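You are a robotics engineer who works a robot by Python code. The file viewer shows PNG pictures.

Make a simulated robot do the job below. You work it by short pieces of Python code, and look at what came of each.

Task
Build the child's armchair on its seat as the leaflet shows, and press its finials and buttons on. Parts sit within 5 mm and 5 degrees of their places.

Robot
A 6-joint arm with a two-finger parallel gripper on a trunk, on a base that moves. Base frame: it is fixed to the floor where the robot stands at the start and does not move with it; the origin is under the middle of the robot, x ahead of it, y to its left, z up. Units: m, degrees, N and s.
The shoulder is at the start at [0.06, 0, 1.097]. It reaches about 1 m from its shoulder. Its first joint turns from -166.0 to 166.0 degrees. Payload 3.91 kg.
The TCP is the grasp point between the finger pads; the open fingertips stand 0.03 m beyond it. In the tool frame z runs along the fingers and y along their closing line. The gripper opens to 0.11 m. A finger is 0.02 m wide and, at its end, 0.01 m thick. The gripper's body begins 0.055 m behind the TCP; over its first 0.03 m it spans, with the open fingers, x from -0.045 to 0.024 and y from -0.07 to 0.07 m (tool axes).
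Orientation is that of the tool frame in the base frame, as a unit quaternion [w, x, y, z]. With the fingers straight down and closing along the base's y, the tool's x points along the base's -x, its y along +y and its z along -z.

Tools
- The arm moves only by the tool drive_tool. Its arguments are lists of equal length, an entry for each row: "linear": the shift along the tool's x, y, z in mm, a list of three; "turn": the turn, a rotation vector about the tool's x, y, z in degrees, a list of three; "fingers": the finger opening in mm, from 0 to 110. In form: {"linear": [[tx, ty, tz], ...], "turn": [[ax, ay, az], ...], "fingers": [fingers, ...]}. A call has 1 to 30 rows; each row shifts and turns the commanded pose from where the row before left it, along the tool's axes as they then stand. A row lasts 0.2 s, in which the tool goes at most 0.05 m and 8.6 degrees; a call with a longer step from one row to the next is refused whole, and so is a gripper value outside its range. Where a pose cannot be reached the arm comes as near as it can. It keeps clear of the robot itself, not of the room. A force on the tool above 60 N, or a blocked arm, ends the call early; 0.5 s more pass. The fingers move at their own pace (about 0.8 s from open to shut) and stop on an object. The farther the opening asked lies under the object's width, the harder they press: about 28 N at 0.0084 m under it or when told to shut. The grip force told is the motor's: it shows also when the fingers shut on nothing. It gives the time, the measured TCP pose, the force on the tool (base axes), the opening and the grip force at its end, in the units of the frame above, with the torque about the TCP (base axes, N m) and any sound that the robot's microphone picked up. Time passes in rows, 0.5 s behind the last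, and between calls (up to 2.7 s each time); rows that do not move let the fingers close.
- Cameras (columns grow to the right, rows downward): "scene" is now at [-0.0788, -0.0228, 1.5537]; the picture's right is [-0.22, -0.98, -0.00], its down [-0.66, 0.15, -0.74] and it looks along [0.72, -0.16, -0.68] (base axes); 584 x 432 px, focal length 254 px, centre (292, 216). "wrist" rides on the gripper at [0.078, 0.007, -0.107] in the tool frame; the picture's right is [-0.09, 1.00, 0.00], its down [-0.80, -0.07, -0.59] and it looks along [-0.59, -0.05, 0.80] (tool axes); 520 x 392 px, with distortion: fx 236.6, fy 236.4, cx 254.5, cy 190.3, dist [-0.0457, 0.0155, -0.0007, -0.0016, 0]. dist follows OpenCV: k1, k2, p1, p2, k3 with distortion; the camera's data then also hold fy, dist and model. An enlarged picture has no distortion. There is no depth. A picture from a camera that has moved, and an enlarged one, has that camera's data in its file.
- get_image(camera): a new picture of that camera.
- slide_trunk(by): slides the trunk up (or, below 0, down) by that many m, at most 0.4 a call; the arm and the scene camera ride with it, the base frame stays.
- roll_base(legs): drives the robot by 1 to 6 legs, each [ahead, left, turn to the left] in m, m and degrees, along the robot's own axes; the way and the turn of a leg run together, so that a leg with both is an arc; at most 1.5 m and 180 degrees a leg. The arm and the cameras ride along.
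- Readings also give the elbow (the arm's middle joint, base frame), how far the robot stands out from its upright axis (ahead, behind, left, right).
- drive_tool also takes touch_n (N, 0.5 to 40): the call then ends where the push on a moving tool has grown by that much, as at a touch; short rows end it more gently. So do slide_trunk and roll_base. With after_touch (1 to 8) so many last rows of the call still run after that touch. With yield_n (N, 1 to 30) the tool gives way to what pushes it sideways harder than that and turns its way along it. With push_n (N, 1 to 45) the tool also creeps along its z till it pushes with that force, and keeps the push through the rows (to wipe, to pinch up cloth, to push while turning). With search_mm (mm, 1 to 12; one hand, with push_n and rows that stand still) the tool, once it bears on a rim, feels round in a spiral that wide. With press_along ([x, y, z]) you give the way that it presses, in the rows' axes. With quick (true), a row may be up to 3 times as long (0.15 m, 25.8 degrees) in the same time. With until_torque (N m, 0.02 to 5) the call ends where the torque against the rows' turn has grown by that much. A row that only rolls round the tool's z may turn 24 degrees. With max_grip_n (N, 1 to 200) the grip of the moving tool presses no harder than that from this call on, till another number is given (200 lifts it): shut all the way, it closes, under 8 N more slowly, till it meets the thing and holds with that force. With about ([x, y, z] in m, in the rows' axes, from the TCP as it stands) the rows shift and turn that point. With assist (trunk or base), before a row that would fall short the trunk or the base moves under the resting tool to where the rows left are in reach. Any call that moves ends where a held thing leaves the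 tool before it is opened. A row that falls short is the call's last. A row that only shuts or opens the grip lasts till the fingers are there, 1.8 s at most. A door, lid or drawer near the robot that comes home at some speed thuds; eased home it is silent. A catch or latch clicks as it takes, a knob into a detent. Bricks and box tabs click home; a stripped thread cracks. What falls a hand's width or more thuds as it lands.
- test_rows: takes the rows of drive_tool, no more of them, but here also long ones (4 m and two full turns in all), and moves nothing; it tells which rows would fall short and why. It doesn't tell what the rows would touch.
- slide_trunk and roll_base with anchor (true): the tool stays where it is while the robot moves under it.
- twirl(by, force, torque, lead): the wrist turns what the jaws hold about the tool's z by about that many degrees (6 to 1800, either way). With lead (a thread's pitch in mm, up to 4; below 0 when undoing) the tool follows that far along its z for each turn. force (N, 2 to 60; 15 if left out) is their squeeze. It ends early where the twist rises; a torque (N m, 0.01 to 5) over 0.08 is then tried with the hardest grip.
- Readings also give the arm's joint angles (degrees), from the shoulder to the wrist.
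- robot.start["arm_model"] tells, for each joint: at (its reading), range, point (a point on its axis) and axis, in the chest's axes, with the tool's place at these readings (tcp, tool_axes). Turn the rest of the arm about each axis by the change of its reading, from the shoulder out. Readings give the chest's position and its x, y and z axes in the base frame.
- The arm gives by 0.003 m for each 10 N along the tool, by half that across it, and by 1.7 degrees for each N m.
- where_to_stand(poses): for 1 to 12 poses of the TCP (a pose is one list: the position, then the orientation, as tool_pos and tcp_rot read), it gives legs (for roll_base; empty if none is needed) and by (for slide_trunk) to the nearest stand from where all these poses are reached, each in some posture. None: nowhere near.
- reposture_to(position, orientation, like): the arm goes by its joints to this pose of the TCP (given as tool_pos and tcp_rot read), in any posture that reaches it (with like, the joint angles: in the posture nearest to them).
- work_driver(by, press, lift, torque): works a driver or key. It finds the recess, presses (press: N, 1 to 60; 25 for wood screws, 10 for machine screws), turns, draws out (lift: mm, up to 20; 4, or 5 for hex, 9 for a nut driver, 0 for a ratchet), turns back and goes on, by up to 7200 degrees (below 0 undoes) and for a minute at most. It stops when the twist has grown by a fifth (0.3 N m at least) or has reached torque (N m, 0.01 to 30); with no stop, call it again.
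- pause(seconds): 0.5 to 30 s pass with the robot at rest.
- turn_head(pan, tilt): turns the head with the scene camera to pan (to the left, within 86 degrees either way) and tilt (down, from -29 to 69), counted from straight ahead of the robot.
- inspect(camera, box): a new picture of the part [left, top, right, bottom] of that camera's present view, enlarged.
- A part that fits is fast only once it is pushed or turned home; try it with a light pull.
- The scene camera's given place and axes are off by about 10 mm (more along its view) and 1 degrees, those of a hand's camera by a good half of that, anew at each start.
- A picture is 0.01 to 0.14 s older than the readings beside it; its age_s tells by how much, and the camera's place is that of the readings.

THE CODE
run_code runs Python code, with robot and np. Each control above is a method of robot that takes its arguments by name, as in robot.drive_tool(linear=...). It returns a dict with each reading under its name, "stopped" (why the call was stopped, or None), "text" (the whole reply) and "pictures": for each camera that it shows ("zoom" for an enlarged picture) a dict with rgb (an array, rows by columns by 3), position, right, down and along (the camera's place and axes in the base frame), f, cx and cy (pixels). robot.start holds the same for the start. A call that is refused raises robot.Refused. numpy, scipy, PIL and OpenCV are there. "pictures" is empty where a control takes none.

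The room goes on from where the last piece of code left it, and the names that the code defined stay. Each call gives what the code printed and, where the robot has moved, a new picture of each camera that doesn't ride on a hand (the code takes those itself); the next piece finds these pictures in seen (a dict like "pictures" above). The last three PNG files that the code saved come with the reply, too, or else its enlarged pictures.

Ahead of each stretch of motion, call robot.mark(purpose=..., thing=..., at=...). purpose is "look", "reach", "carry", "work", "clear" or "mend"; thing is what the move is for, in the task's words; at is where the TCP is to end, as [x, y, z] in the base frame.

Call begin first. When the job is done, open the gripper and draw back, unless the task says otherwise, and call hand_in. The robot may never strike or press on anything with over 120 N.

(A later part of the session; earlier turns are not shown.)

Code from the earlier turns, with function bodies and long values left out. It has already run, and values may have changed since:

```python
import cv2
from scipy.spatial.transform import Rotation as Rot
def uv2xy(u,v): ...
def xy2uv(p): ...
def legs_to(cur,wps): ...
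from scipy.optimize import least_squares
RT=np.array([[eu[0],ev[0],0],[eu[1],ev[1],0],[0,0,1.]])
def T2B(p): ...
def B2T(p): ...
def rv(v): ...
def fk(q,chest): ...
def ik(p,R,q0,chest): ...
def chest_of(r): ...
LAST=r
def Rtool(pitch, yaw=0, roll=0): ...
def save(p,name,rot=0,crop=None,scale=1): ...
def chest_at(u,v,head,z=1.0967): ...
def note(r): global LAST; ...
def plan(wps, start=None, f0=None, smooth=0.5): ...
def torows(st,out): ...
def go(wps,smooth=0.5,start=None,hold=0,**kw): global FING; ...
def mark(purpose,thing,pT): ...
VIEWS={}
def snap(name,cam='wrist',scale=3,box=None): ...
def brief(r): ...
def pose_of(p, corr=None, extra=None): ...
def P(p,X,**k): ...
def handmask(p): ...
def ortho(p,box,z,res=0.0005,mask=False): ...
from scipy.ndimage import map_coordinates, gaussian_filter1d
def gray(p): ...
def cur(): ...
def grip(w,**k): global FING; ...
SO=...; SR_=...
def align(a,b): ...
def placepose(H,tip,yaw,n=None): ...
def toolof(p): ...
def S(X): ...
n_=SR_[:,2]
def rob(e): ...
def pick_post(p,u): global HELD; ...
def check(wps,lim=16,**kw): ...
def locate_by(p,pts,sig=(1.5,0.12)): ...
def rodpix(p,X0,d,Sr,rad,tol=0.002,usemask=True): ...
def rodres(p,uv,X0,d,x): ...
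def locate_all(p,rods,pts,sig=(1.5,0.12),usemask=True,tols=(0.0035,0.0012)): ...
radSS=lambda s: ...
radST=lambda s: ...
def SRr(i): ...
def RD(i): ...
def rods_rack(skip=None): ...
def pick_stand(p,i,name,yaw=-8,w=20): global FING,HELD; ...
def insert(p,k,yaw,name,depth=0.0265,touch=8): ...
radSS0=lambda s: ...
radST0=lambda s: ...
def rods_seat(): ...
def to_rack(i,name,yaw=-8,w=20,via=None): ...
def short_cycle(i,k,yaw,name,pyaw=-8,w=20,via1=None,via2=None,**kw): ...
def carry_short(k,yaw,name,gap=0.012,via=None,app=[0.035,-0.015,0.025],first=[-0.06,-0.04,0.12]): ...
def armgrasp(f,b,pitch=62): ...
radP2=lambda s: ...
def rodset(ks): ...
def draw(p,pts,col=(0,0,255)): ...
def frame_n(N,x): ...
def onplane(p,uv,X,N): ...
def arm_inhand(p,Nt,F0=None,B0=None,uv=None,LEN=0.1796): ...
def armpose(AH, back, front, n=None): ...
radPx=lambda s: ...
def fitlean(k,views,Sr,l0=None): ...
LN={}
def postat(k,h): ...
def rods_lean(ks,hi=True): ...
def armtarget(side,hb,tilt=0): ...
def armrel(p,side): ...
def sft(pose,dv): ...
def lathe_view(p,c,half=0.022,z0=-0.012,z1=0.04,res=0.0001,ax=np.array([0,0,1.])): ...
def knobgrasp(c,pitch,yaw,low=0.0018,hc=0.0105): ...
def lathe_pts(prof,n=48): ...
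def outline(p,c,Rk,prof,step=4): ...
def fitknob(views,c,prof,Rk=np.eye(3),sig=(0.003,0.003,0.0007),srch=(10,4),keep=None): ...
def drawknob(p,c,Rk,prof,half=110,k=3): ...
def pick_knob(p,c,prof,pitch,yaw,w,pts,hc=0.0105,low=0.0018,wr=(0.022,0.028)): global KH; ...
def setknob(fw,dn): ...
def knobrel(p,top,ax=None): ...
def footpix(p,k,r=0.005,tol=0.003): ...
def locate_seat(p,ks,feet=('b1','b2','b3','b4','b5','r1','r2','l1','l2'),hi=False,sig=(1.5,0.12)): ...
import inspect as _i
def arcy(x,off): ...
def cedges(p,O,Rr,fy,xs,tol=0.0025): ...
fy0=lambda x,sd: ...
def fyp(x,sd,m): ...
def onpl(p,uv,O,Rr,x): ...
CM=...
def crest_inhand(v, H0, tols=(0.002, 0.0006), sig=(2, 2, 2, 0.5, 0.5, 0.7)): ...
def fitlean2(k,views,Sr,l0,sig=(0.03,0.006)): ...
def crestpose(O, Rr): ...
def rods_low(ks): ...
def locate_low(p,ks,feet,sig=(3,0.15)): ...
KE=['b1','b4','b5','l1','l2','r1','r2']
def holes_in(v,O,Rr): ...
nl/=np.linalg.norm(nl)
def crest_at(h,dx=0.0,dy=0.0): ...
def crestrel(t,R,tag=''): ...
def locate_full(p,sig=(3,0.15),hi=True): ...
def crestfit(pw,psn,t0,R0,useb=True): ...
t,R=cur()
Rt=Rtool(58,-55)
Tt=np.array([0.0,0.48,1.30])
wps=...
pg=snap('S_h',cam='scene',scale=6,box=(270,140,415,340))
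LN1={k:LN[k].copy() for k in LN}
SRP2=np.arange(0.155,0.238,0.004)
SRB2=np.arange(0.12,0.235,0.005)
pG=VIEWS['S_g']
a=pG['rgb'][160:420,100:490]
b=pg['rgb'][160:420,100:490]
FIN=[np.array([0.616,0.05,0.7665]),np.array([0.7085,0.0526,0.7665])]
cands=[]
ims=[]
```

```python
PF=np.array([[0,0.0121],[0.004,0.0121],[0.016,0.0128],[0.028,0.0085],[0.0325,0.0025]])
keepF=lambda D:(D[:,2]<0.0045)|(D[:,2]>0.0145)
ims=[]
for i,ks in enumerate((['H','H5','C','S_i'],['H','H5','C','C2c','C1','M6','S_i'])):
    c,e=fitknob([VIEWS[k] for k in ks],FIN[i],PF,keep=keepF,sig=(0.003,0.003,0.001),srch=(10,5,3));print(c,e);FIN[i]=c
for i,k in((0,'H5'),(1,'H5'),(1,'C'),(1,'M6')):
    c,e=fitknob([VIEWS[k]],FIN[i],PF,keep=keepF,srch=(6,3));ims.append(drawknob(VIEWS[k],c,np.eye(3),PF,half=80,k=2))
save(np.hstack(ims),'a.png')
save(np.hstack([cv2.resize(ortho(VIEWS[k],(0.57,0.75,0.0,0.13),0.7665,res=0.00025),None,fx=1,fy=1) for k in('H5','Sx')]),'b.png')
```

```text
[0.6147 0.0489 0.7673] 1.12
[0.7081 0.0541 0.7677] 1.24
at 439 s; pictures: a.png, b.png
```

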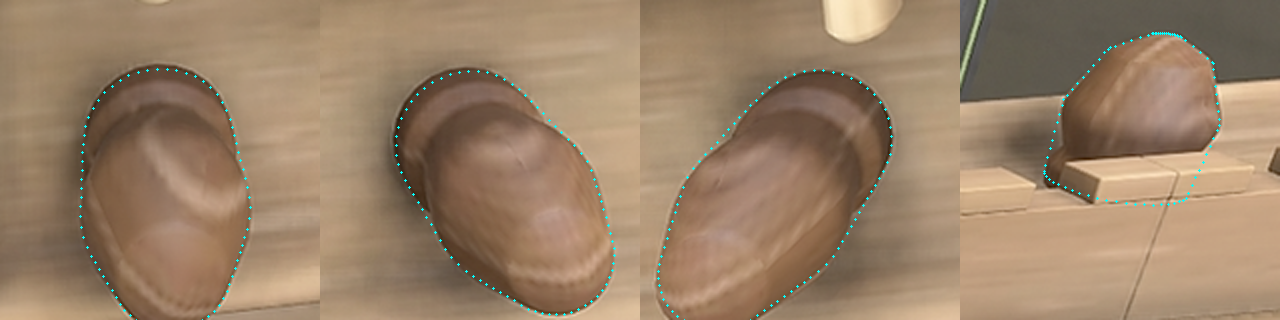

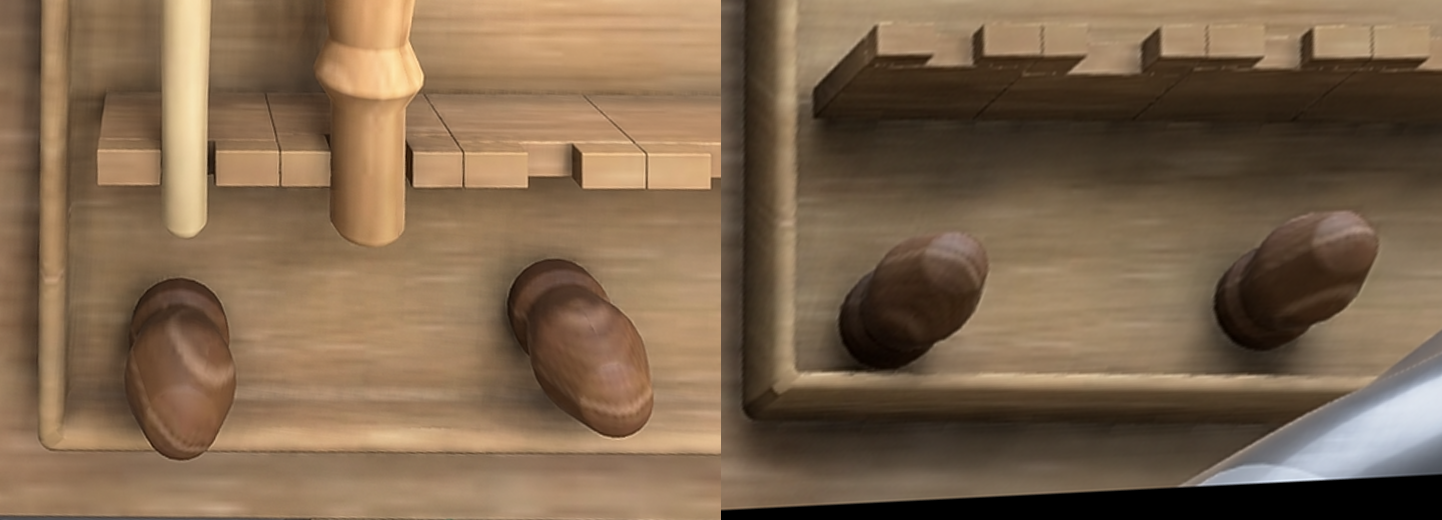

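```python
FIN[0][2]=FIN[1][2]=0.7665
PT={'PL':SO+SR_@np.array([-0.1255,0.0058,0.301]),'PR':SO+SR_@np.array([0.1249,0.0066,0.301])};print(PT)
nf=n_+0.02*SR_[:,1];nf/=np.linalg.norm(nf)
def fingrasp(c,pitch,yaw,low,a=0.0005):
    R=Rtool(pitch,yaw);fw=rv([0,0,yaw])@np.array([0,1,0.]);corner=c+a*fw+[0,0,low];return corner-0.03*R[:,2]-0.01*R[:,0],R
for FS in[(0.336,-0.305,69.6),(0.336,-0.305,55)]:
  ch=chest_at(*FS,1.1226)
  for pit in(38,42,45):
    G,R=fingrasp(FIN[0],pit,-15,0.008);H=dict(b=(FIN[0]-G)@R,d=R.T@np.array([0,0,1.]))
    for k,yw in(('PL',8),('PR',-8)):
        Gp,Rp=placepose(H,PT[k]+0.03*nf,yw,nf);q,e=ik(T2B(Gp),RT@Rp,[0,55,0,30,0,45,0],ch);print(FS[2],pit,k,Gp.round(3),np.round(q),round(e,1))
  for i,yw in((0,-15),(0,-25),(1,-25),(1,-35)):
    G,R=fingrasp(FIN[i],40,yw,0.008)
    for seed in([60,40,0,130,90,50,-90],[60,40,0,130,-90,50,90]):
        q,e=ik(T2B(G),RT@R,seed,ch);print('  pick',i,yw,np.round(q),round(e,1))
print(LAST['joint angles'])
```

```text
{'PL': array([0.2108, 0.5982, 1.2371]), 'PR': array([0.4612, 0.5985, 1.2368])}
69.6 38 PL [0.213 0.589 1.303] [-13.  57.   0.  17.  -4.  60.   7.] 0.0
69.6 38 PR [0.459 0.59  1.303] [ 3. 58.  0. 17. -5. 60.  5.] 0.0
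69.6 42 PL [0.213 0.591 1.304] [-13.  62.   0.   7.  -3.  70.   6.] 0.0
69.6 42 PR [0.459 0.592 1.304] [ 3. 62.  0.  7. -4. 71.  5.] 0.0
69.6 45 PL [0.213 0.593 1.305] [-13.  68.   0.  -8.  -3.  81.   5.] 0.0
69.6 45 PR [0.459 0.593 1.304] [  3.  69.   0. -10.  -4.  83.   4.] 0.0
  pick 0 -15 [  70.   75.    0.  111.  128.   54. -186.] 0.0
  pick 0 -15 [  70.   75.    0.  111. -232.   54.  174.] 0.0
  pick 0 -25 [  69.   78.    0.  115.  142.   60. -190.] 0.0
  pick 0 -25 [  69.   78.    0.  115. -218.   60.  170.] 0.0
  pick 1 -25 [  72.   72.    0.  102.  129.   46. -174.] 0.0
  pick 1 -25 [  72.   72.    0.  102. -231.   46.  186.] 0.0
  pick 1 -35 [  70.   73.    0.  106.  145.   50. -180.] 0.0
  pick 1 -35 [  70.   73.    0.  106. -215.   50.  180.] 0.0
55 38 PL [0.213 0.589 1.303] [-29.  58.   0.  15.  -5.  61.   8.] 0.0
55 38 PR [0.459 0.59  1.303] [-13.  57.   0.  17.  -6.  60.   7.] 0.0
55 42 PL [0.213 0.591 1.304] [-29.  63.   0.   4.  -4.  72.   7.] 0.0
55 42 PR [0.459 0.592 1.304] [-13.  62.   0.   7.  -5.  70.   6.] 0.0
55 45 PL [0.213 0.593 1.305] [-29.  71.   0. -14.  -3.  84.   6.] 1.6
55 45 PR [0.459 0.593 1.304] [-13.  69.   0.  -9.  -4.  82.   5.] 0.0
  pick 0 -15 [  55.   76.    0.  113.  131.   56. -189.] 0.0
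  pick 0 -15 [ 32.  79.   0. 125. -25. -71. -13.] 0.0
  pick 0 -25 [  52.   79.    0.  117.  144.   62. -192.] 0.0
  pick 0 -25 [  52.   79.    0.  117. -216.   62.  168.] 0.0
  pick 1 -25 [  56.   73.    0.  104.  132.   48. -177.] 0.0
  pick 1 -25 [ 38.  75.   0. 116. -24. -60.  -6.] 0.0
  pick 1 -35 [  54.   74.    0.  108.  147.   52. -182.] 0.0
  pick 1 -35 [  54.   74.    0.  108. -213.   52.  178.] 0.0
[73.4, -9.5, 0.0, 100.3, 11.5, 58.6, -21.1]
at 439 s; pictures: none, as the robot has not moved
```

```python
def fingrasp(c,pitch,yaw,low,a=0.0005):
    R=Rtool(pitch,yaw,180);fw=rv([0,0,yaw])@np.array([0,1,0.]);corner=c+a*fw+[0,0,low];return corner-0.03*R[:,2]+0.01*R[:,0],R
for FS in[(0.31,-0.305,69.6),(0.336,-0.305,69.6)]:
  ch=chest_at(*FS,1.1226)
  for pit in(36,38):
    G,R=fingrasp(FIN[0],pit,-15,0.008);H=dict(b=(FIN[0]-G)@R,d=R.T@np.array([0,0,1.]))
    for k,yws in(('PL',(22,28,34)),('PR',(6,12,18))):
      for yw in yws:
        Gp,Rp=placepose(H,PT[k]+0.02*nf,yw+180,nf);q,e=ik(T2B(Gp),RT@Rp,[0,55,0,30,15,45,160],ch);print(FS[0],pit,k,yw,Gp.round(3),np.round(q),round(e,1))
  for i,yw in((0,-15),(1,-15)):
    G,R=fingrasp(FIN[i],38,yw,0.008);q,e=ik(T2B(G),RT@R,[60,40,0,130,90,50,0],ch);print('  pick',i,yw,np.round(q),round(e,1))
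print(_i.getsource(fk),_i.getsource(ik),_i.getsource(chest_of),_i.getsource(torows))
```

```text
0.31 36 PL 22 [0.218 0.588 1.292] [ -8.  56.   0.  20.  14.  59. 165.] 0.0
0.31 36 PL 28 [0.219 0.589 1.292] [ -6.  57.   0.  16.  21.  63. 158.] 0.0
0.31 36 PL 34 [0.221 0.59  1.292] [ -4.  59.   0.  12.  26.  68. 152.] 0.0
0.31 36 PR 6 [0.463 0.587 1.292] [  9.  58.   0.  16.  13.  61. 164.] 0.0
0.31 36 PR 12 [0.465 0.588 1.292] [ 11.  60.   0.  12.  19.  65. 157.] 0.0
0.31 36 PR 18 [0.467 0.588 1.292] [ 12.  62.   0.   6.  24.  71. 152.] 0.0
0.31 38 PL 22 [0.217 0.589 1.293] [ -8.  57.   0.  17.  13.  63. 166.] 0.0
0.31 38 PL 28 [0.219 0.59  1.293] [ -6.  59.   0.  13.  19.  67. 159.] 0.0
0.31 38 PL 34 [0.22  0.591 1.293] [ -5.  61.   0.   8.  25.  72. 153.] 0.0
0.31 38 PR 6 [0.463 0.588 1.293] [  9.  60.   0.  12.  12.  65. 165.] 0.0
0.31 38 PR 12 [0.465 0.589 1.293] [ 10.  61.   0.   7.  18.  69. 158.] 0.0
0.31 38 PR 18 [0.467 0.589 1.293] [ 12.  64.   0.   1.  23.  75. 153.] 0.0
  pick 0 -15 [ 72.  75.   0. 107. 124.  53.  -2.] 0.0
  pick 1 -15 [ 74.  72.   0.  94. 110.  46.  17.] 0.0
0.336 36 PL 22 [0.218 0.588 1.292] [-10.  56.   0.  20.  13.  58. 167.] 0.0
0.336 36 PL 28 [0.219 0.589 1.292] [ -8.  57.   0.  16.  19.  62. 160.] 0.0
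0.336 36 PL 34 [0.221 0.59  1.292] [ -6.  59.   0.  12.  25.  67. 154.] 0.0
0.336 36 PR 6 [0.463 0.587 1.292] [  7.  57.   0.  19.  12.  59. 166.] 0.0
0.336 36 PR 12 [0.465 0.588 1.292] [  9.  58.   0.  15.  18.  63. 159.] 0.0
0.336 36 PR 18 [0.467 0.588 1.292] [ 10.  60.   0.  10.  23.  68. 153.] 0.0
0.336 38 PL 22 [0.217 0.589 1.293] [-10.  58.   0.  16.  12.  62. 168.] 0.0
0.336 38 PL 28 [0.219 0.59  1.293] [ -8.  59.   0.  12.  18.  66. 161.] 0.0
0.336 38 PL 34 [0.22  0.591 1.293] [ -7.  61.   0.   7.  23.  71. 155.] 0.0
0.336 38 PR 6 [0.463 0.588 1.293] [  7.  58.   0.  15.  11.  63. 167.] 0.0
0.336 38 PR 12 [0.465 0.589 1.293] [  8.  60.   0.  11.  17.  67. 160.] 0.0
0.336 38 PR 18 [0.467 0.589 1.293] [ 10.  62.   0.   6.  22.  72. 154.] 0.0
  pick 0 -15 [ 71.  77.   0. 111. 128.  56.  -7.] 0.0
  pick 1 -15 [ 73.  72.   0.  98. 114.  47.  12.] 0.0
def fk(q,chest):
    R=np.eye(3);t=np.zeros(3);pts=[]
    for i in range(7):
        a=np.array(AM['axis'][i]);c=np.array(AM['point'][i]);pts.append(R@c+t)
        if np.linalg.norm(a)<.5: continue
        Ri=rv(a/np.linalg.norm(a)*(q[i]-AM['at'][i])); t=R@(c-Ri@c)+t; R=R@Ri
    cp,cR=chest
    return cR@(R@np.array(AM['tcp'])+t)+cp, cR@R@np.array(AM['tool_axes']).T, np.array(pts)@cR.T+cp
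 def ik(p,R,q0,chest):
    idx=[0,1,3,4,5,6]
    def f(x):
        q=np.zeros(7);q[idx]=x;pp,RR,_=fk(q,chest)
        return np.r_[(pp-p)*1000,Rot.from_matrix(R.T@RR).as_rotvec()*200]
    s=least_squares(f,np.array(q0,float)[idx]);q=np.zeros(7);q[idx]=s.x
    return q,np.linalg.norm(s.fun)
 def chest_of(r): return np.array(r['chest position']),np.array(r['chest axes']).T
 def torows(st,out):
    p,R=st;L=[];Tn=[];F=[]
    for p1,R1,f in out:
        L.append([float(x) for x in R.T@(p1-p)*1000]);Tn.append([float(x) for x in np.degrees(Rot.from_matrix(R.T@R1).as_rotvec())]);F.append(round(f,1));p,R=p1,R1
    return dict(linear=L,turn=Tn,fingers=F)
at 439 s; pictures: none, as the robot has not moved
```

```python
FS=(0.336,-0.306,69.6);hd=LAST['robot x, y, heading'][2]
G0,R0=fingrasp(FIN[0],36,-15,0.008)
mark('reach','the left finial',G0)
L=legs_to(LAST['robot x, y, heading'],[(*uv2xy(-0.365,-0.14),hd),(*uv2xy(-0.15,-0.365),hd)])
r=note(robot.roll_base(legs=L));brief(r);x,y,h1=r['robot x, y, heading'];print(xy2uv(np.array([x,y])),h1)
assert not r['stopped']
r=note(robot.roll_base(legs=legs_to(r['robot x, y, heading'],[(*uv2xy(FS[0],FS[1]),FS[2])])));brief(r);x,y,h1=r['robot x, y, heading'];print(xy2uv(np.array([x,y])),h1)
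mark('look','the chair and the finials',cur()[0])
r=note(robot.turn_head(pan=-12,tilt=42))
```

```text
t 444.2 T [ 0.1853 -0.2342  1.2971] pitch 57.4 yaw -55.2 roll 0.4 F [-0.4  0.1 -0.2] M [-0.02 -0.01 -0.01] w 0.0434 0.2  
[-0.1479 -0.3663] 69.9
t 447.2 T [ 0.6745 -0.1779  1.2966] pitch 57.5 yaw -55.7 roll 0.4 F [-0.2  0.2  0.1] M [ 0.02 -0.02 -0.02] w 0.0434 0.0  
[ 0.3349 -0.3092] 69.3
at 449 s; pictures: scene
```

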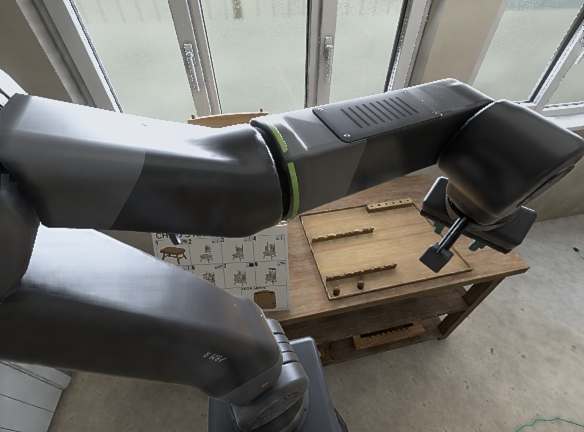

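```python
def fkT(q,ch=None):
    p,R,pts=fk(q,ch or chest_of(LAST));return B2T(p),RT.T@R,np.array([B2T(x) for x in pts])
def ikT(G,R,seed): 
    q,e=ik(T2B(G),RT@R,seed,chest_of(LAST));assert e<0.5,e;return q
HP=np.array([[x,y,z] for x in(-0.045,0.024) for y in(-0.075,0.075) for z in(-0.055,-0.12)]+[[x,y,0.03] for x in(-0.01,0.01) for y in(-0.03,0.03)]+[[x,y,z] for x in(0.065,0.11) for y in(-0.015,0.025) for z in(-0.085,-0.13)]+[[x,y,-0.205] for x,y in((0.06,0),(-0.06,0),(0,0.09),(0,-0.09))])
def boxd(X,lo,hi): return np.linalg.norm(np.maximum(0,np.maximum(np.array(lo)-X,X-np.array(hi))),axis=-1).min()
def clear(wps,**kw):
    st,out=plan(wps,**kw);X=np.concatenate([p+HP@R.T for p,R,f in out])
    print('clearance leaflet %.3f table %.3f chair %.3f'%(boxd(X,(0.05,0.02,0),(0.48,0.26,1.03)),boxd(X,(0,0,0),(1.4,0.69,0.78)),min(boxd(X,(0.17,0.35,0),(0.5,0.66,1.11)),boxd(X,(0.18,0.57,0),(0.49,0.64,1.225)))))
def jwps(q0,q1,f0,f1,n=8,v=0.25,ease=None):
    out=[]
    for s in np.arange(1,n+1)/n:
        e=s if ease is None else s**np.array(ease);p,R,_=fkT(np.array(q0)*(1-e)+np.array(q1)*e);out.append((p,R,f0+(f1-f0)*s,v))
    return out
H0=G0+[0,0,0.038];qa=ikT(H0+[0,0,0.05],R0,[71,70,0,111,125,52,-5]);print(qa.round())
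wps=jwps(LAST['joint angles'],qa,44,35)+[(H0,R0,35,0.1)]
for w in wps: print(w[0].round(3),w[1][:,2].round(2))
clear(wps);check(wps)
```

```text
[ 71.  62.   0. 117. 124.  54.   1.]
[ 0.674 -0.129  1.228] [ 0.24  0.45 -0.86]
[ 0.663 -0.085  1.167] [ 0.08  0.58 -0.81]
[ 0.649 -0.045  1.116] [-0.03  0.7  -0.72]
[ 0.636 -0.012  1.072] [-0.07  0.78 -0.62]
[0.627 0.014 1.031] [-0.05  0.84 -0.54]
[0.622 0.031 0.989] [ 0.03  0.87 -0.5 ]
[0.618 0.037 0.941] [ 0.12  0.85 -0.52]
[0.61  0.032 0.888] [ 0.21  0.78 -0.59]
[0.61  0.032 0.838] [ 0.21  0.78 -0.59]
clearance leaflet 0.050 table 0.032 chair 0.295
OK rows 25 err 0.0 min [ 71  -9   0 101  13  54 -21] max [ 73  72   0 117 127  58  -1] step [0 4 0 1 6 1 2] end [ 71  72   0 114 127  57  -6]
at 449 s; pictures: none, as the robot has not moved
```

```python
mark('reach','the left finial',G0)
r=go(wps)
p=snap('F1');save(p,'a.png')
pj=snap('S_j',cam='scene',scale=6,box=(170,95,300,240));save(pj,'b.png')
```

```text
t 454.1 T [0.6078 0.0338 0.8388] pitch 143.8 yaw 164.8 roll -0.1 F [-0.2 -0.9 -0.1] M [-0.    0.04 -0.02] w 0.0354 0.1
at 454 s; pictures: scene, a.png, b.png
```

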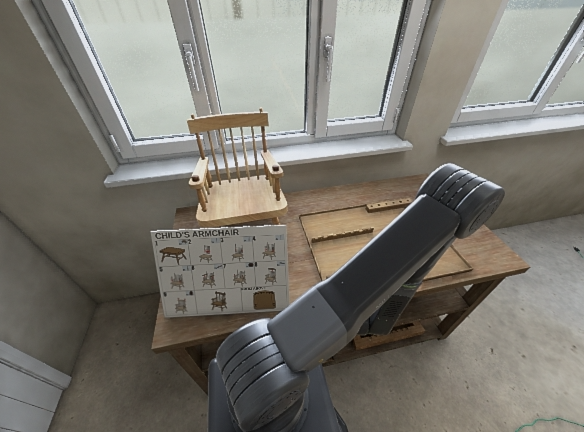

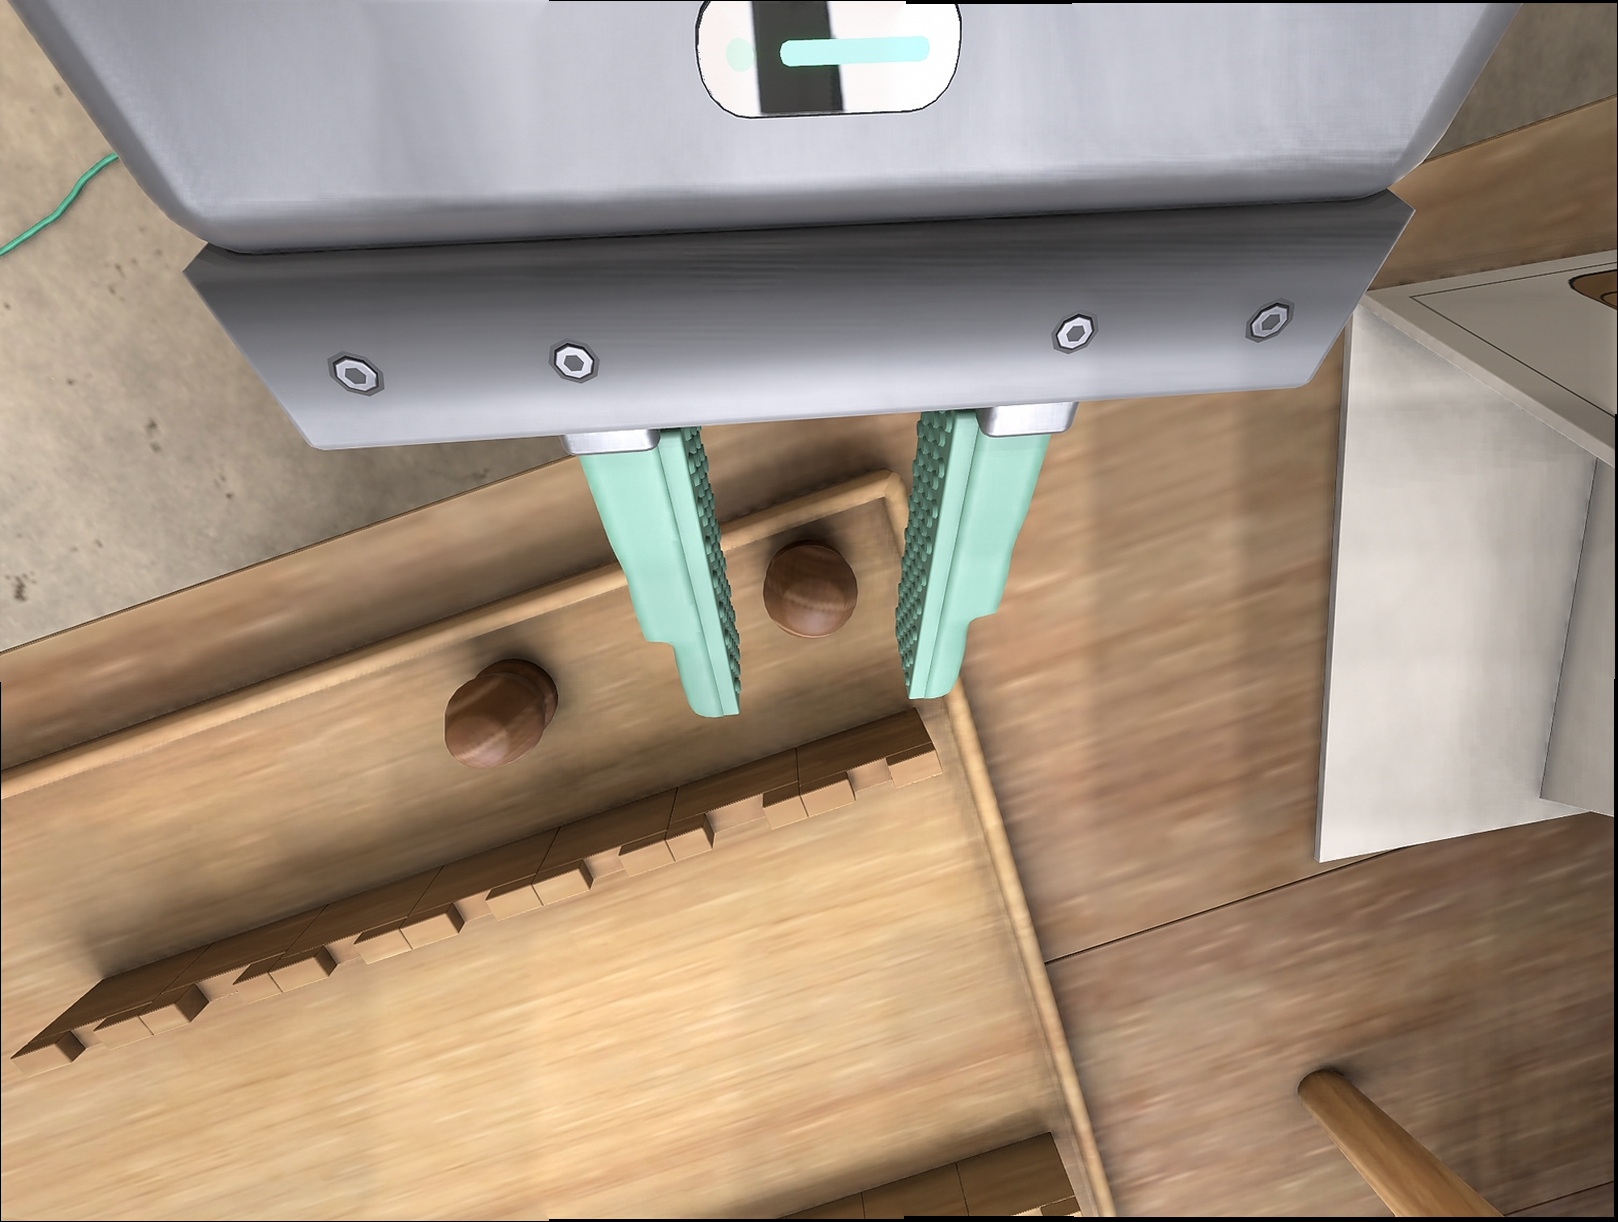

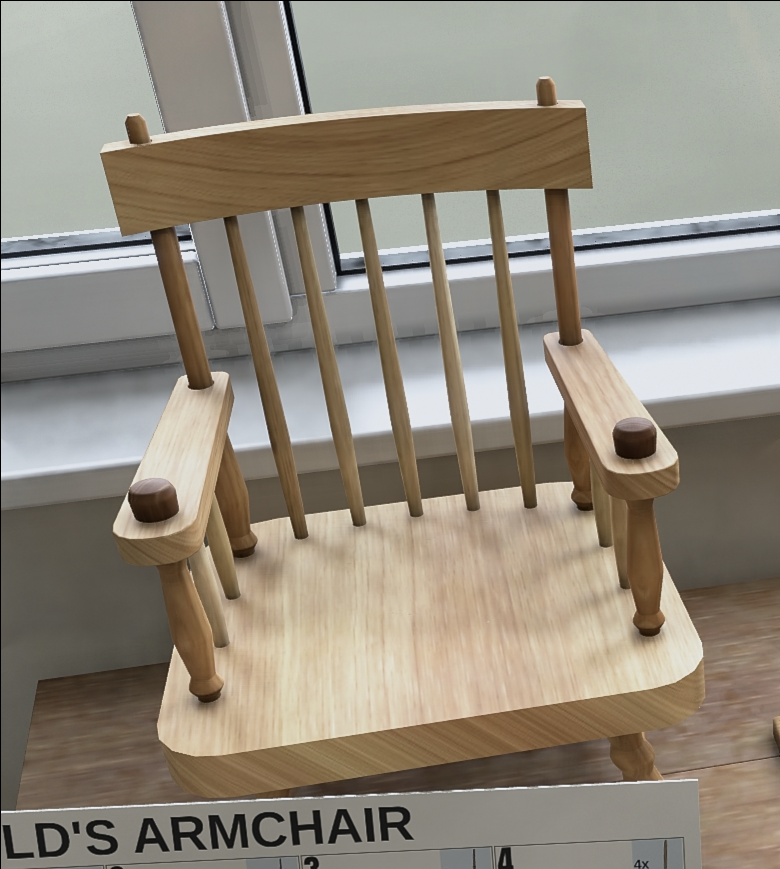

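```python
p=VIEWS['F1'];p['extra']=np.zeros(6);cs=[];ims=[]
for c in FIN:
    c1,e=fitknob([p],c,PF,keep=None,sig=(0.003,0.003,0.0005),srch=(14,6,3));cs.append(c1);print(c1,e,c1-c);ims.append(drawknob(p,c1,np.eye(3),PF,half=80,k=3))
print(np.linalg.norm(cs[0]-cs[1]),np.linalg.norm(FIN[0]-FIN[1]))
save(np.hstack(ims),'a.png')
G0,R0=fingrasp(np.r_[cs[0][:2],0.7665],36,-15,0.008)
im=ortho(p,(0.57,0.66,0.015,0.085),0.7665+0.009,res=0.0001)
for sd in(-1,1):
    q=[G0+R0@np.array([-0.01,sd*y,z]) for y,z in((0.0175,0.03),(0.0275,0.03),(0.0275,0.0232),(0.0175,0.0232))];print(np.array(q)[:,2]-0.7665)
    cv2.polylines(im,[np.array([[(x[0]-0.57)/0.0001,(0.085-x[1])/0.0001] for x in q]).astype(np.int32)],True,(0,0,255),2)
save(im,'b.png')
locate_low(pj,['b1','b2','b3','b4','b5','l1','l2'],['b1','b2','b3','b4','b5','l1','l2'])
for k in['b2','b3','b4','b5']: LN[k]=fitlean2(k,[pg,pj],SRB2,LN[k],sig=(0.03,0.03))
LN['b1']=fitlean2('b1',[pj],SRB2,np.array([0,0.016]),sig=(0.03,0.002))
for k in('PL','PR'):
    LN[k]=fitlean2(k,[pg,pj],np.arange(0.302,0.3095,0.001),np.array([LN1[k][0],0.02]),sig=(0.03,0.03));PT[k]=postat(k,0.301);print(S(PT[k]))
```

```text
[0.6117 0.0495 0.7667] 0.61 [-0.003   0.0007  0.0002]
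[0.7062 0.0542 0.7668] 0.74 [-0.002   0.      0.0003]
0.09459240874165034 0.0935782945061252
[0.008 0.008 0.012 0.012]
[0.008 0.008 0.012 0.012]
located: rods [10, 10, 10, 10, 10, 10, 5] feet ['b1', 'b2', 'b3', 'b4', 'b5', 'l1', 'l2'] [-0.92 -0.09 -0.35 -0.01 -0.01  0.03] cost 5.2
b2 lean mrad [ 0.4 15.8] [23, 23] med 0.39
b3 lean mrad [-0.  16.2] [23, 23] med 0.36
b4 lean mrad [ 5.4 17.5] [23, 23] med 0.67
b5 lean mrad [ 4.2 17.1] [23, 22] med 0.43
b1 lean mrad [ 0.7 16. ] [23] med 0.33
PL lean mrad [ 0.1 20.9] [8, 8] med 0.18
[-124.5706    6.7419  301.0691]
PR lean mrad [ 1.7 21.5] [6, 8] med 0.09
[125.1309   6.5516 301.2501]
at 454 s; pictures: a.png, b.png
```

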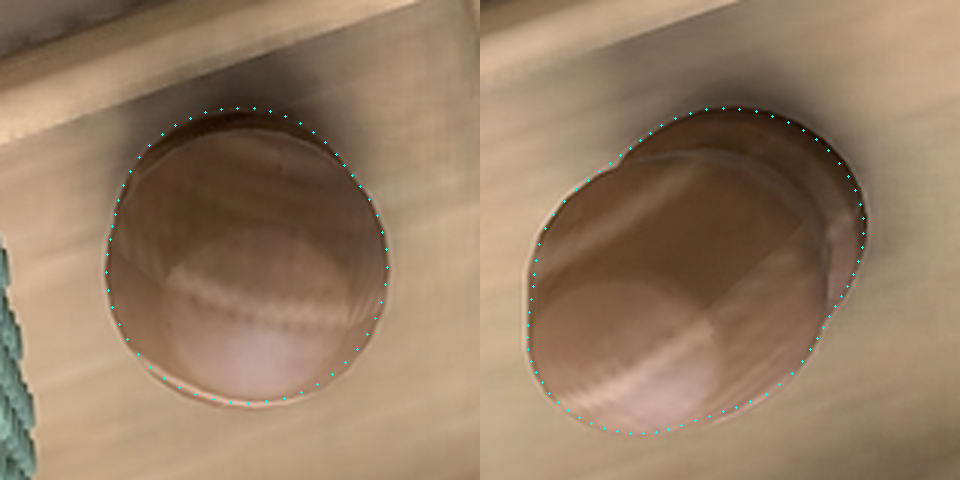

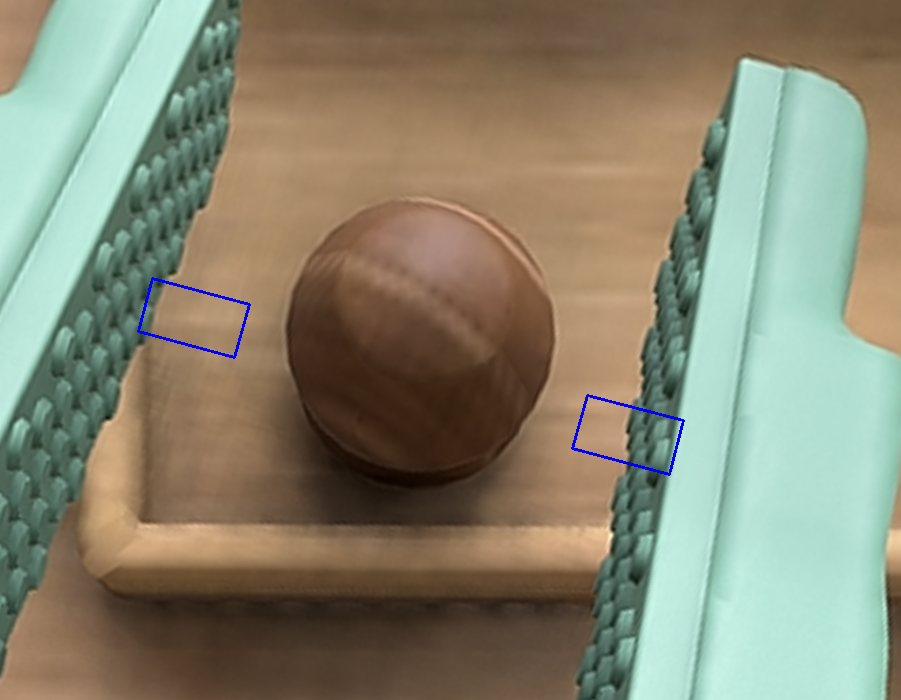

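```python
def pick_fin(p,c,yaw,low,w,side=0.0):
    global KH
    G,Rb=fingrasp(np.r_[c[:2],0.7665],36,yaw,low,a=0.001);G=G+side*Rb[:,1]
    r=go([(G+[0,0,0.022],Rb,w,0.025),(G,Rb,w,0.022)],start=toolof(p),smooth=0.2,touch_n=4)
    q4=snap('F4');c1,e=fitknob([q4],c,PF,sig=(0.003,0.003,0.001),srch=(14,6,3));t,R=toolof(q4);ct=(c1+[0,0,0.016]-t)@R;print('before closing',c1,'ring centre in tool',ct,e)
    save(q4,'a.png',crop=(560,400,1100,800),scale=2)
    assert not r['stopped'] and abs(ct[1])<0.003 and abs(ct[0])<0.0065 and ct[2]<0.027
    r=grip(0);assert 0.021<r['width']<0.028
    q=snap('F5');t,R=toolof(q);R4=toolof(q4)[1];b=(c1-toolof(q4)[0])@R4;b[1]=0
    c2,e=fitknob([q],t+R@b,PF,sig=(0.002,0.002,0.0007),srch=(8,3))
    Rm=Rot.from_matrix([R,R4,Rb]).mean().as_matrix()
    KH=dict(b=(c2-t)@R,d=Rm.T@np.array([0,0,1.]));print(KH,e,'contact',KH['b']+0.016*KH['d'],'before',b)
    save(np.hstack([drawknob(q4,c1,np.eye(3),PF),drawknob(q,c2,np.eye(3),PF)]),'b.png')
print(R0[:,1])
pick_fin(p,cs[0],-15,0.009,35,side=0.0008)
```

```text
[ 0.9659 -0.2588  0.    ]
t 457.2 T [0.6085 0.0309 0.8007] pitch 143.9 yaw 164.8 roll -0.0 F [ 0.4 -0.5  0.8] M [-0.02  0.   -0.01] w 0.0354 0.1  
before closing [0.613  0.0495 0.7676] ring centre in tool [-0.0025 -0.0005  0.0255] 0.4
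t 458.0 T [0.6079 0.03   0.8002] pitch 144.2 yaw 165.2 roll -0.2 F [-0.2  0.6  0. ] M [0.01 0.01 0.04] w 0.0245 27.9  
   > mean force: [0.14, -0.15, 0.0]
{'b': array([-0.0153, -0.0002,  0.0348]), 'd': array([ 0.8094, -0.0013, -0.5873])} 0.56 contact [-0.0024 -0.0002  0.0254] before [-0.0155  0.      0.0349]
at 458 s; pictures: scene, a.png, b.png
```

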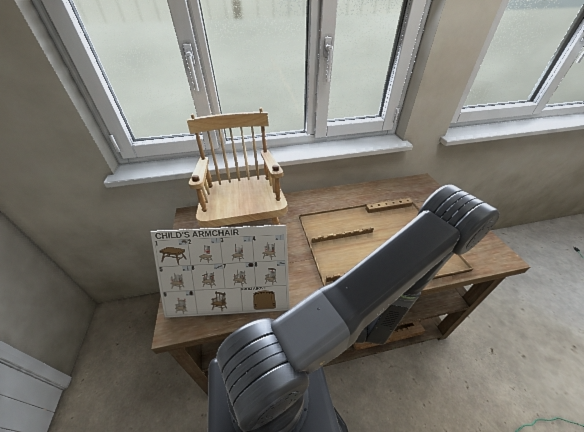

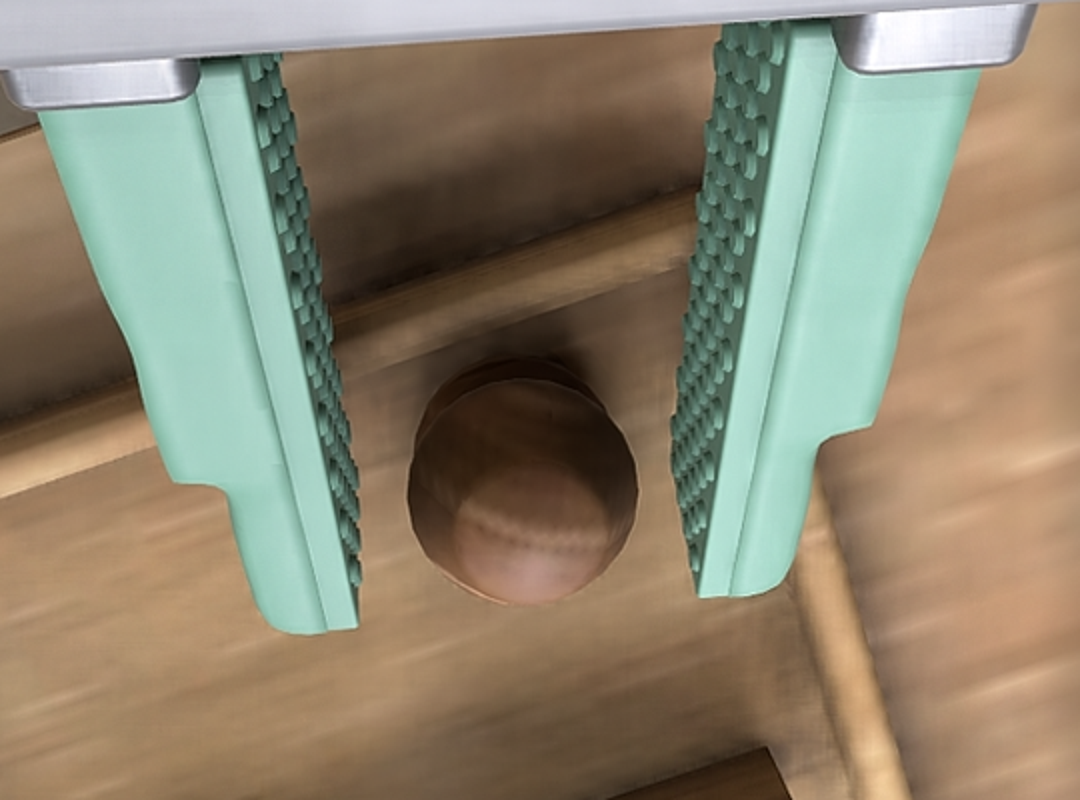

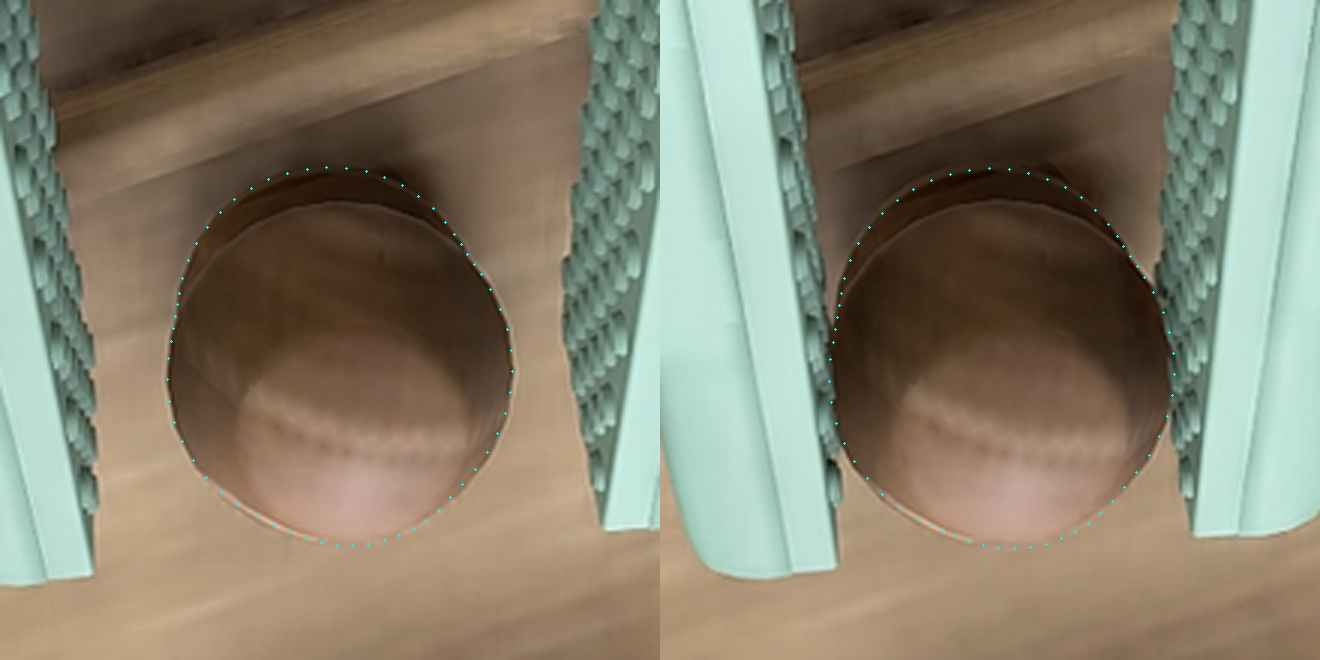

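```python
t,R=cur()
def finhover(k,yw,short=0.033,up=0.012):
    G,Rp=placepose(KH,PT[k]+up*nf,yw+180,nf);fw=Rp[:,2]-nf*(Rp[:,2]@nf);fw/=np.linalg.norm(fw);return G-short*fw,Rp,fw
Gh,Rp,fw=finhover('PL',26)
wps=[(t+[0,0,0.05],R,0,0.1),(np.array([0.615,0.06,1.0]),Rtool(36,-2,180),0,0.2),(np.array([0.58,0.17,1.17]),Rtool(38,12,180),0,0.2),(np.array([0.40,0.36,1.28]),Rtool(41,24,180),0,0.22),(Gh-0.05*fw+0.008*nf,Rp,0,0.18),(Gh,Rp,0,0.1)]
clear(wps);ok=check(wps)
st,out=plan(wps);q=LAST['joint angles']
for p_,R_,f_ in out: q,e=ik(T2B(p_),RT@R_,q,chest_of(LAST));print(p_.round(2),q.round().astype(int))
```

```text
clearance leaflet 0.048 table 0.000 chair 0.033
OK rows 29 err 0.0 min [-8 18  0 30 19 43 -9] max [ 72  78   0 116 127  59 159] step [ 6  8  0  6  9  4 12] end [ -8  51   0  30  19  55 159]
[0.61 0.03 0.8 ] [ 72  78   0 112 127  59  -9]
[0.61 0.03 0.82] [ 72  76   0 113 127  59  -8]
[0.61 0.03 0.84] [ 72  72   0 114 126  58  -6]
[0.61 0.03 0.86] [ 71  67   0 115 123  55  -2]
[0.61 0.04 0.9 ] [ 70  59   0 116 117  52   6]
[0.61 0.05 0.94] [ 67  51   0 115 109  48  17]
[0.61 0.06 0.98] [ 65  43   0 114 100  46  29]
[0.61 0.07 1.01] [ 61  36   0 112  92  45  41]
[0.61 0.09 1.05] [ 57  31   0 109  85  44  53]
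[0.6  0.11 1.08] [ 52  26   0 106  78  43  64]
[0.59 0.13 1.11] [ 48  23   0 103  71  44  74]
[0.58 0.15 1.14] [44 21  0 99 65 45 83]
[0.57 0.18 1.17] [40 19  0 96 60 46 91]
[0.55 0.21 1.19] [34 18  0 93 56 45 98]
[0.52 0.23 1.21] [ 29  18   0  91  52  44 105]
[0.49 0.26 1.22] [ 23  18   0  87  48  43 112]
[0.46 0.29 1.24] [ 18  19   0  83  44  43 118]
[0.44 0.32 1.26] [ 13  21   0  79  39  44 125]
[0.41 0.35 1.27] [  9  23   0  74  36  45 130]
[0.38 0.38 1.28] [  6  25   0  69  33  45 135]
[0.36 0.4  1.29] [  3  28   0  65  30  46 139]
[0.33 0.43 1.29] [  0  31   0  60  28  47 144]
[0.31 0.46 1.29] [ -2  35   0  55  25  48 148]
[0.29 0.48 1.3 ] [ -4  38   0  49  23  50 152]
[0.27 0.51 1.3 ] [ -6  42   0  43  21  51 155]
[0.25 0.53 1.3 ] [ -7  45   0  38  20  53 157]
[0.24 0.54 1.29] [ -8  48   0  34  19  54 158]
[0.24 0.55 1.29] [ -8  50   0  31  19  55 159]
[0.23 0.56 1.29] [ -8  51   0  30  19  55 159]
at 458 s; pictures: none, as the robot has not moved
```

```python
mark('carry','the left finial',placepose(KH,PT['PL']-0.016*nf,206,nf)[0])
r=go(wps)
p=snap('F6');save(p,'a.png');print(P(p,PT['PL']),P(p,PT['PL']-0.0166*nf))
t,R=toolof(p);c2,e=fitknob([p],t+R@KH['b'],PF,Rk=frame_n(R@KH['d']) if False else align(np.array([0,0,1.]),R@KH['d']),sig=(0.002,0.002,0.0007),srch=(8,3));print(((c2-t)@R-KH['b'])*1000,e)
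```

```text
t 464.8 T [0.2351 0.5606 1.283 ] pitch 137.7 yaw -154.4 roll -2.9 F [0.  0.  0.2] M [-0.02 -0.03  0.  ] w 0.0245 28.0  
[828.4845 725.116 ] [824.2165 700.7094]
[ 0.2146  0.2368 -0.765 ] 0.4
at 465 s; pictures: scene, a.png
```

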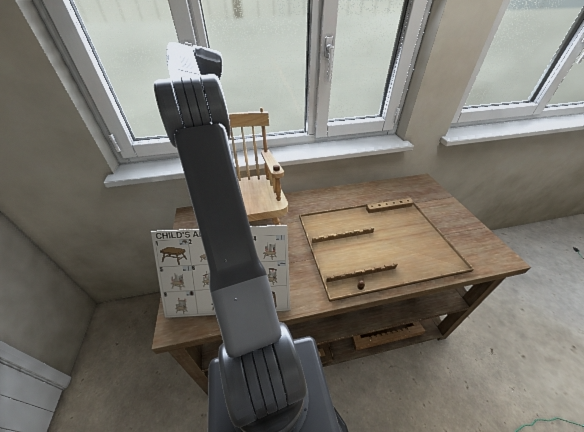

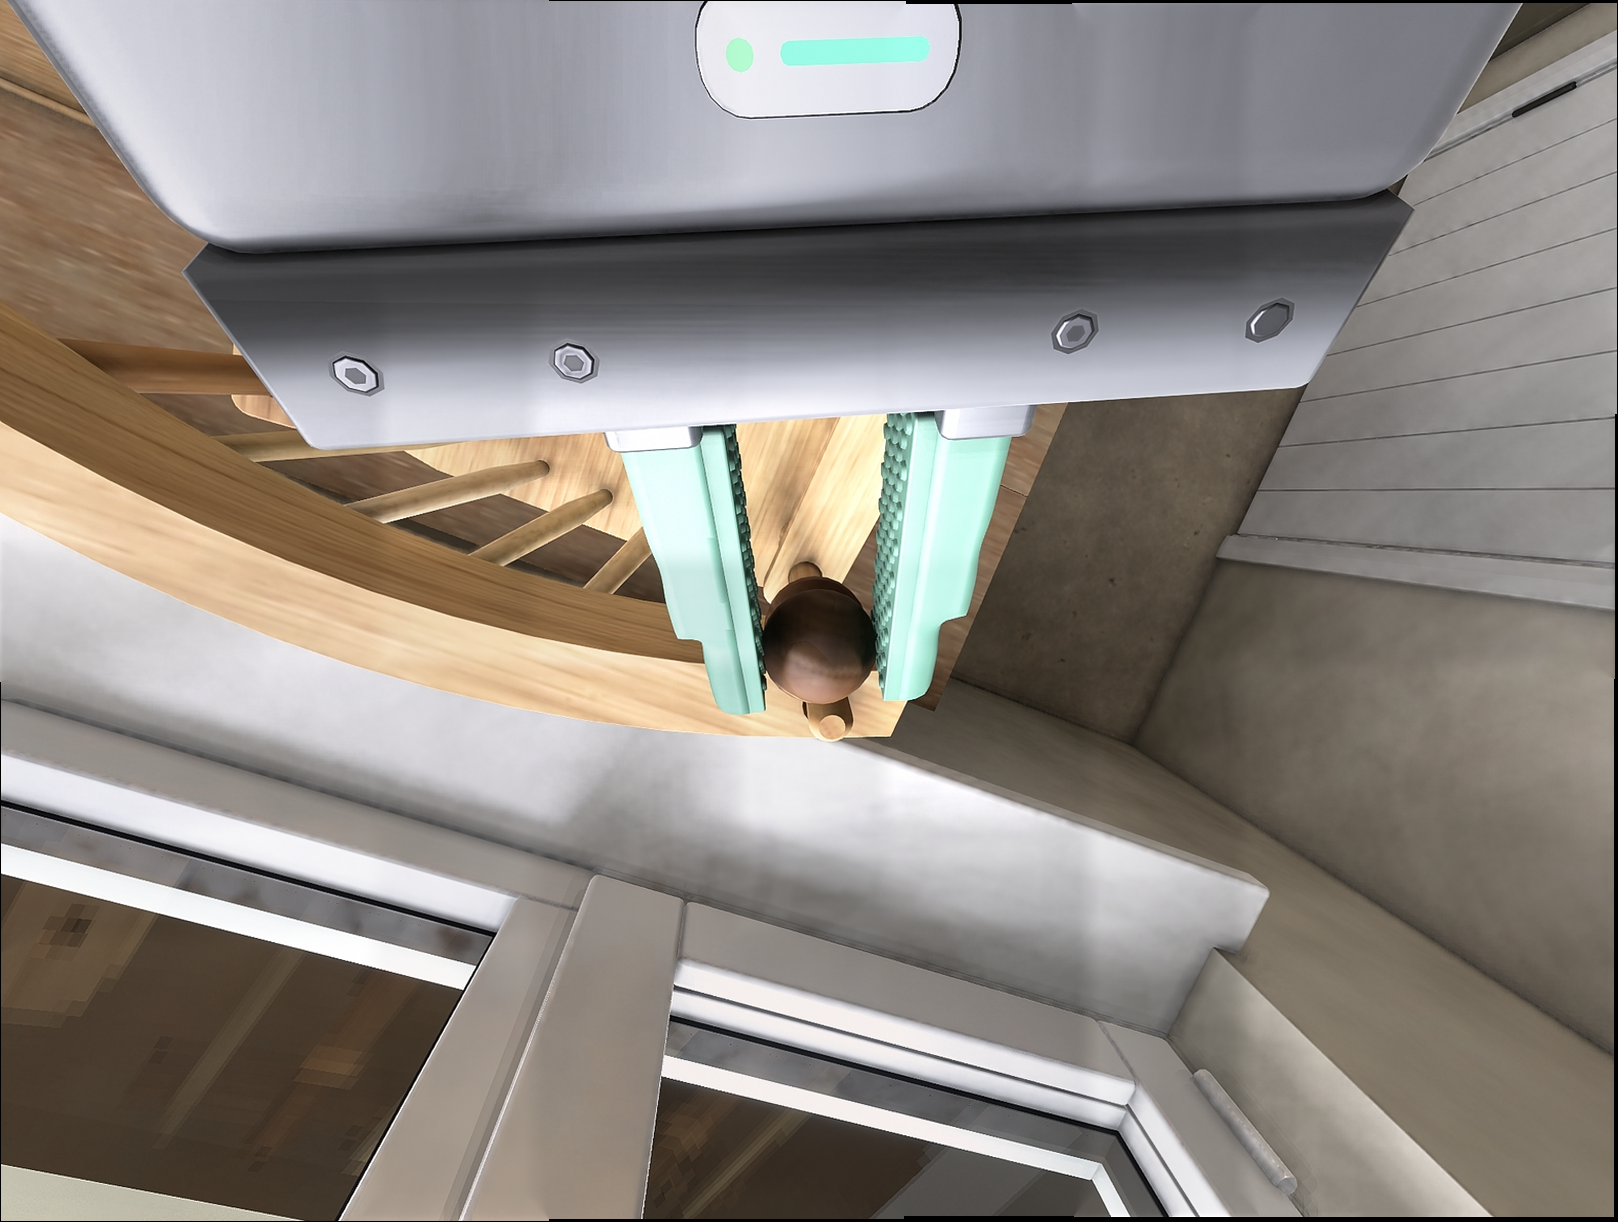

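```python
def cedges2(p,O,Rr,xs,tol):
    out={};g=gray(p);m=handmask(p);rgb=p['rgb'].astype(int)
    for sd in(-1,1):
        tt=np.linspace(-tol,tol,51);res=[]
        for x in xs:
            xx=x+np.linspace(-0.001,0.001,5);X=O+xx[None,:,None]*Rr[:,0]+(fyp(xx,sd,CM)[None,:]+tt[:,None])[...,None]*Rr[:,1]
            uv=P(p,X).astype(np.float32);iy,ix=uv[...,1].astype(int),uv[...,0].astype(int)
            if ix.min()<4 or iy.min()<4 or ix.max()>g.shape[1]-5 or iy.max()>g.shape[0]-5 or not m[iy,ix].all(): continue
            if (rgb[iy,ix,1]>rgb[iy,ix,0]+8).any() or np.linalg.norm(uv[25,2]-[818,650])<85: continue
            I=cv2.remap(g,uv[...,0],uv[...,1],cv2.INTER_CUBIC).mean(1);px=np.linalg.norm(uv[0,2]-uv[-1,2])/50
            G=np.linalg.norm(gaussian_filter1d(I,max(1,1.2/px),axis=0,order=1),axis=1);k=G.argmax()
            if k<2 or k>48 or G[k]/px<4: continue
            kk=k+(G[k-1]-G[k+1])/2/(G[k-1]+G[k+1]-2*G[k]);y=fyp(np.array([x]),sd,CM)[0]+np.interp(kk,np.arange(51),tt)
            res.append((x,y,*P(p,O+x*Rr[:,0]+y*Rr[:,1])))
        out[sd]=np.array(res).reshape(-1,4)
    return out
def post_from_wrist(p,k):
    R0_=align(n_,n_+0.03*SR_[:,1])@SR_ ;R0_=Rot.from_matrix(R0_).as_matrix();O0=(PT['PL']+PT['PR'])/2-0.0166*nf+0.0006*SR_[:,1];z=np.zeros(6);fr=lambda z:(O0+R0_@z[:3]/1000,R0_@rv(z[3:]))
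    for tol in(0.004,0.001):
        E=cedges2(p,*fr(z),np.arange(-0.143,0.1431,0.001),tol)
        def f(z):
            out=[]
            for sd in(-1,1):
                q,d=onpl(p,E[sd][:,2:],*fr(z),None);out.append(rob((q[:,1]-fyp(q[:,0],sd,CM))/d*p['f']/0.25)*0.5)
            return np.concatenate(out+[z/np.array([2,2,2,0.7,0.2,0.2])])
        s=least_squares(f,z);z=s.x
    O,Rr=fr(z);print('rail',z.round(2),'+-',np.sqrt(np.diag(np.linalg.inv(s.jac.T@s.jac))).round(2),[len(E[j]) for j in E],round(s.cost,1))
    return O,Rr,O+Rr@np.array([-0.1246 if k=='PL' else 0.1246,-0.0005,0.0166])
O,Rr,Tp=post_from_wrist(p,'PL');print(P(p,Tp),S(Tp))
im=cv2.resize(p['rgb'][680:760,785:875],None,fx=10,fy=10,interpolation=cv2.INTER_CUBIC)
for a in np.linspace(0,2*np.pi,24):
    u=(P(p,Tp+0.0033*(Rr[:,0]*np.cos(a)+Rr[:,1]*np.sin(a)))-[785,680]+.5)*10-.5;cv2.circle(im,(int(u[0]),int(u[1])),2,(0,0,255),-1)
save(im,'a.png')
```

```text
rail [-0.23  1.27 -0.86 -1.73 -0.12 -0.01] +- [0.46 0.1  0.22 0.12 0.11 0.08] [167, 226] 23.3
[825.5071 729.6993] [-124.5791    8.6623  300.0082]
at 465 s; pictures: a.png
```

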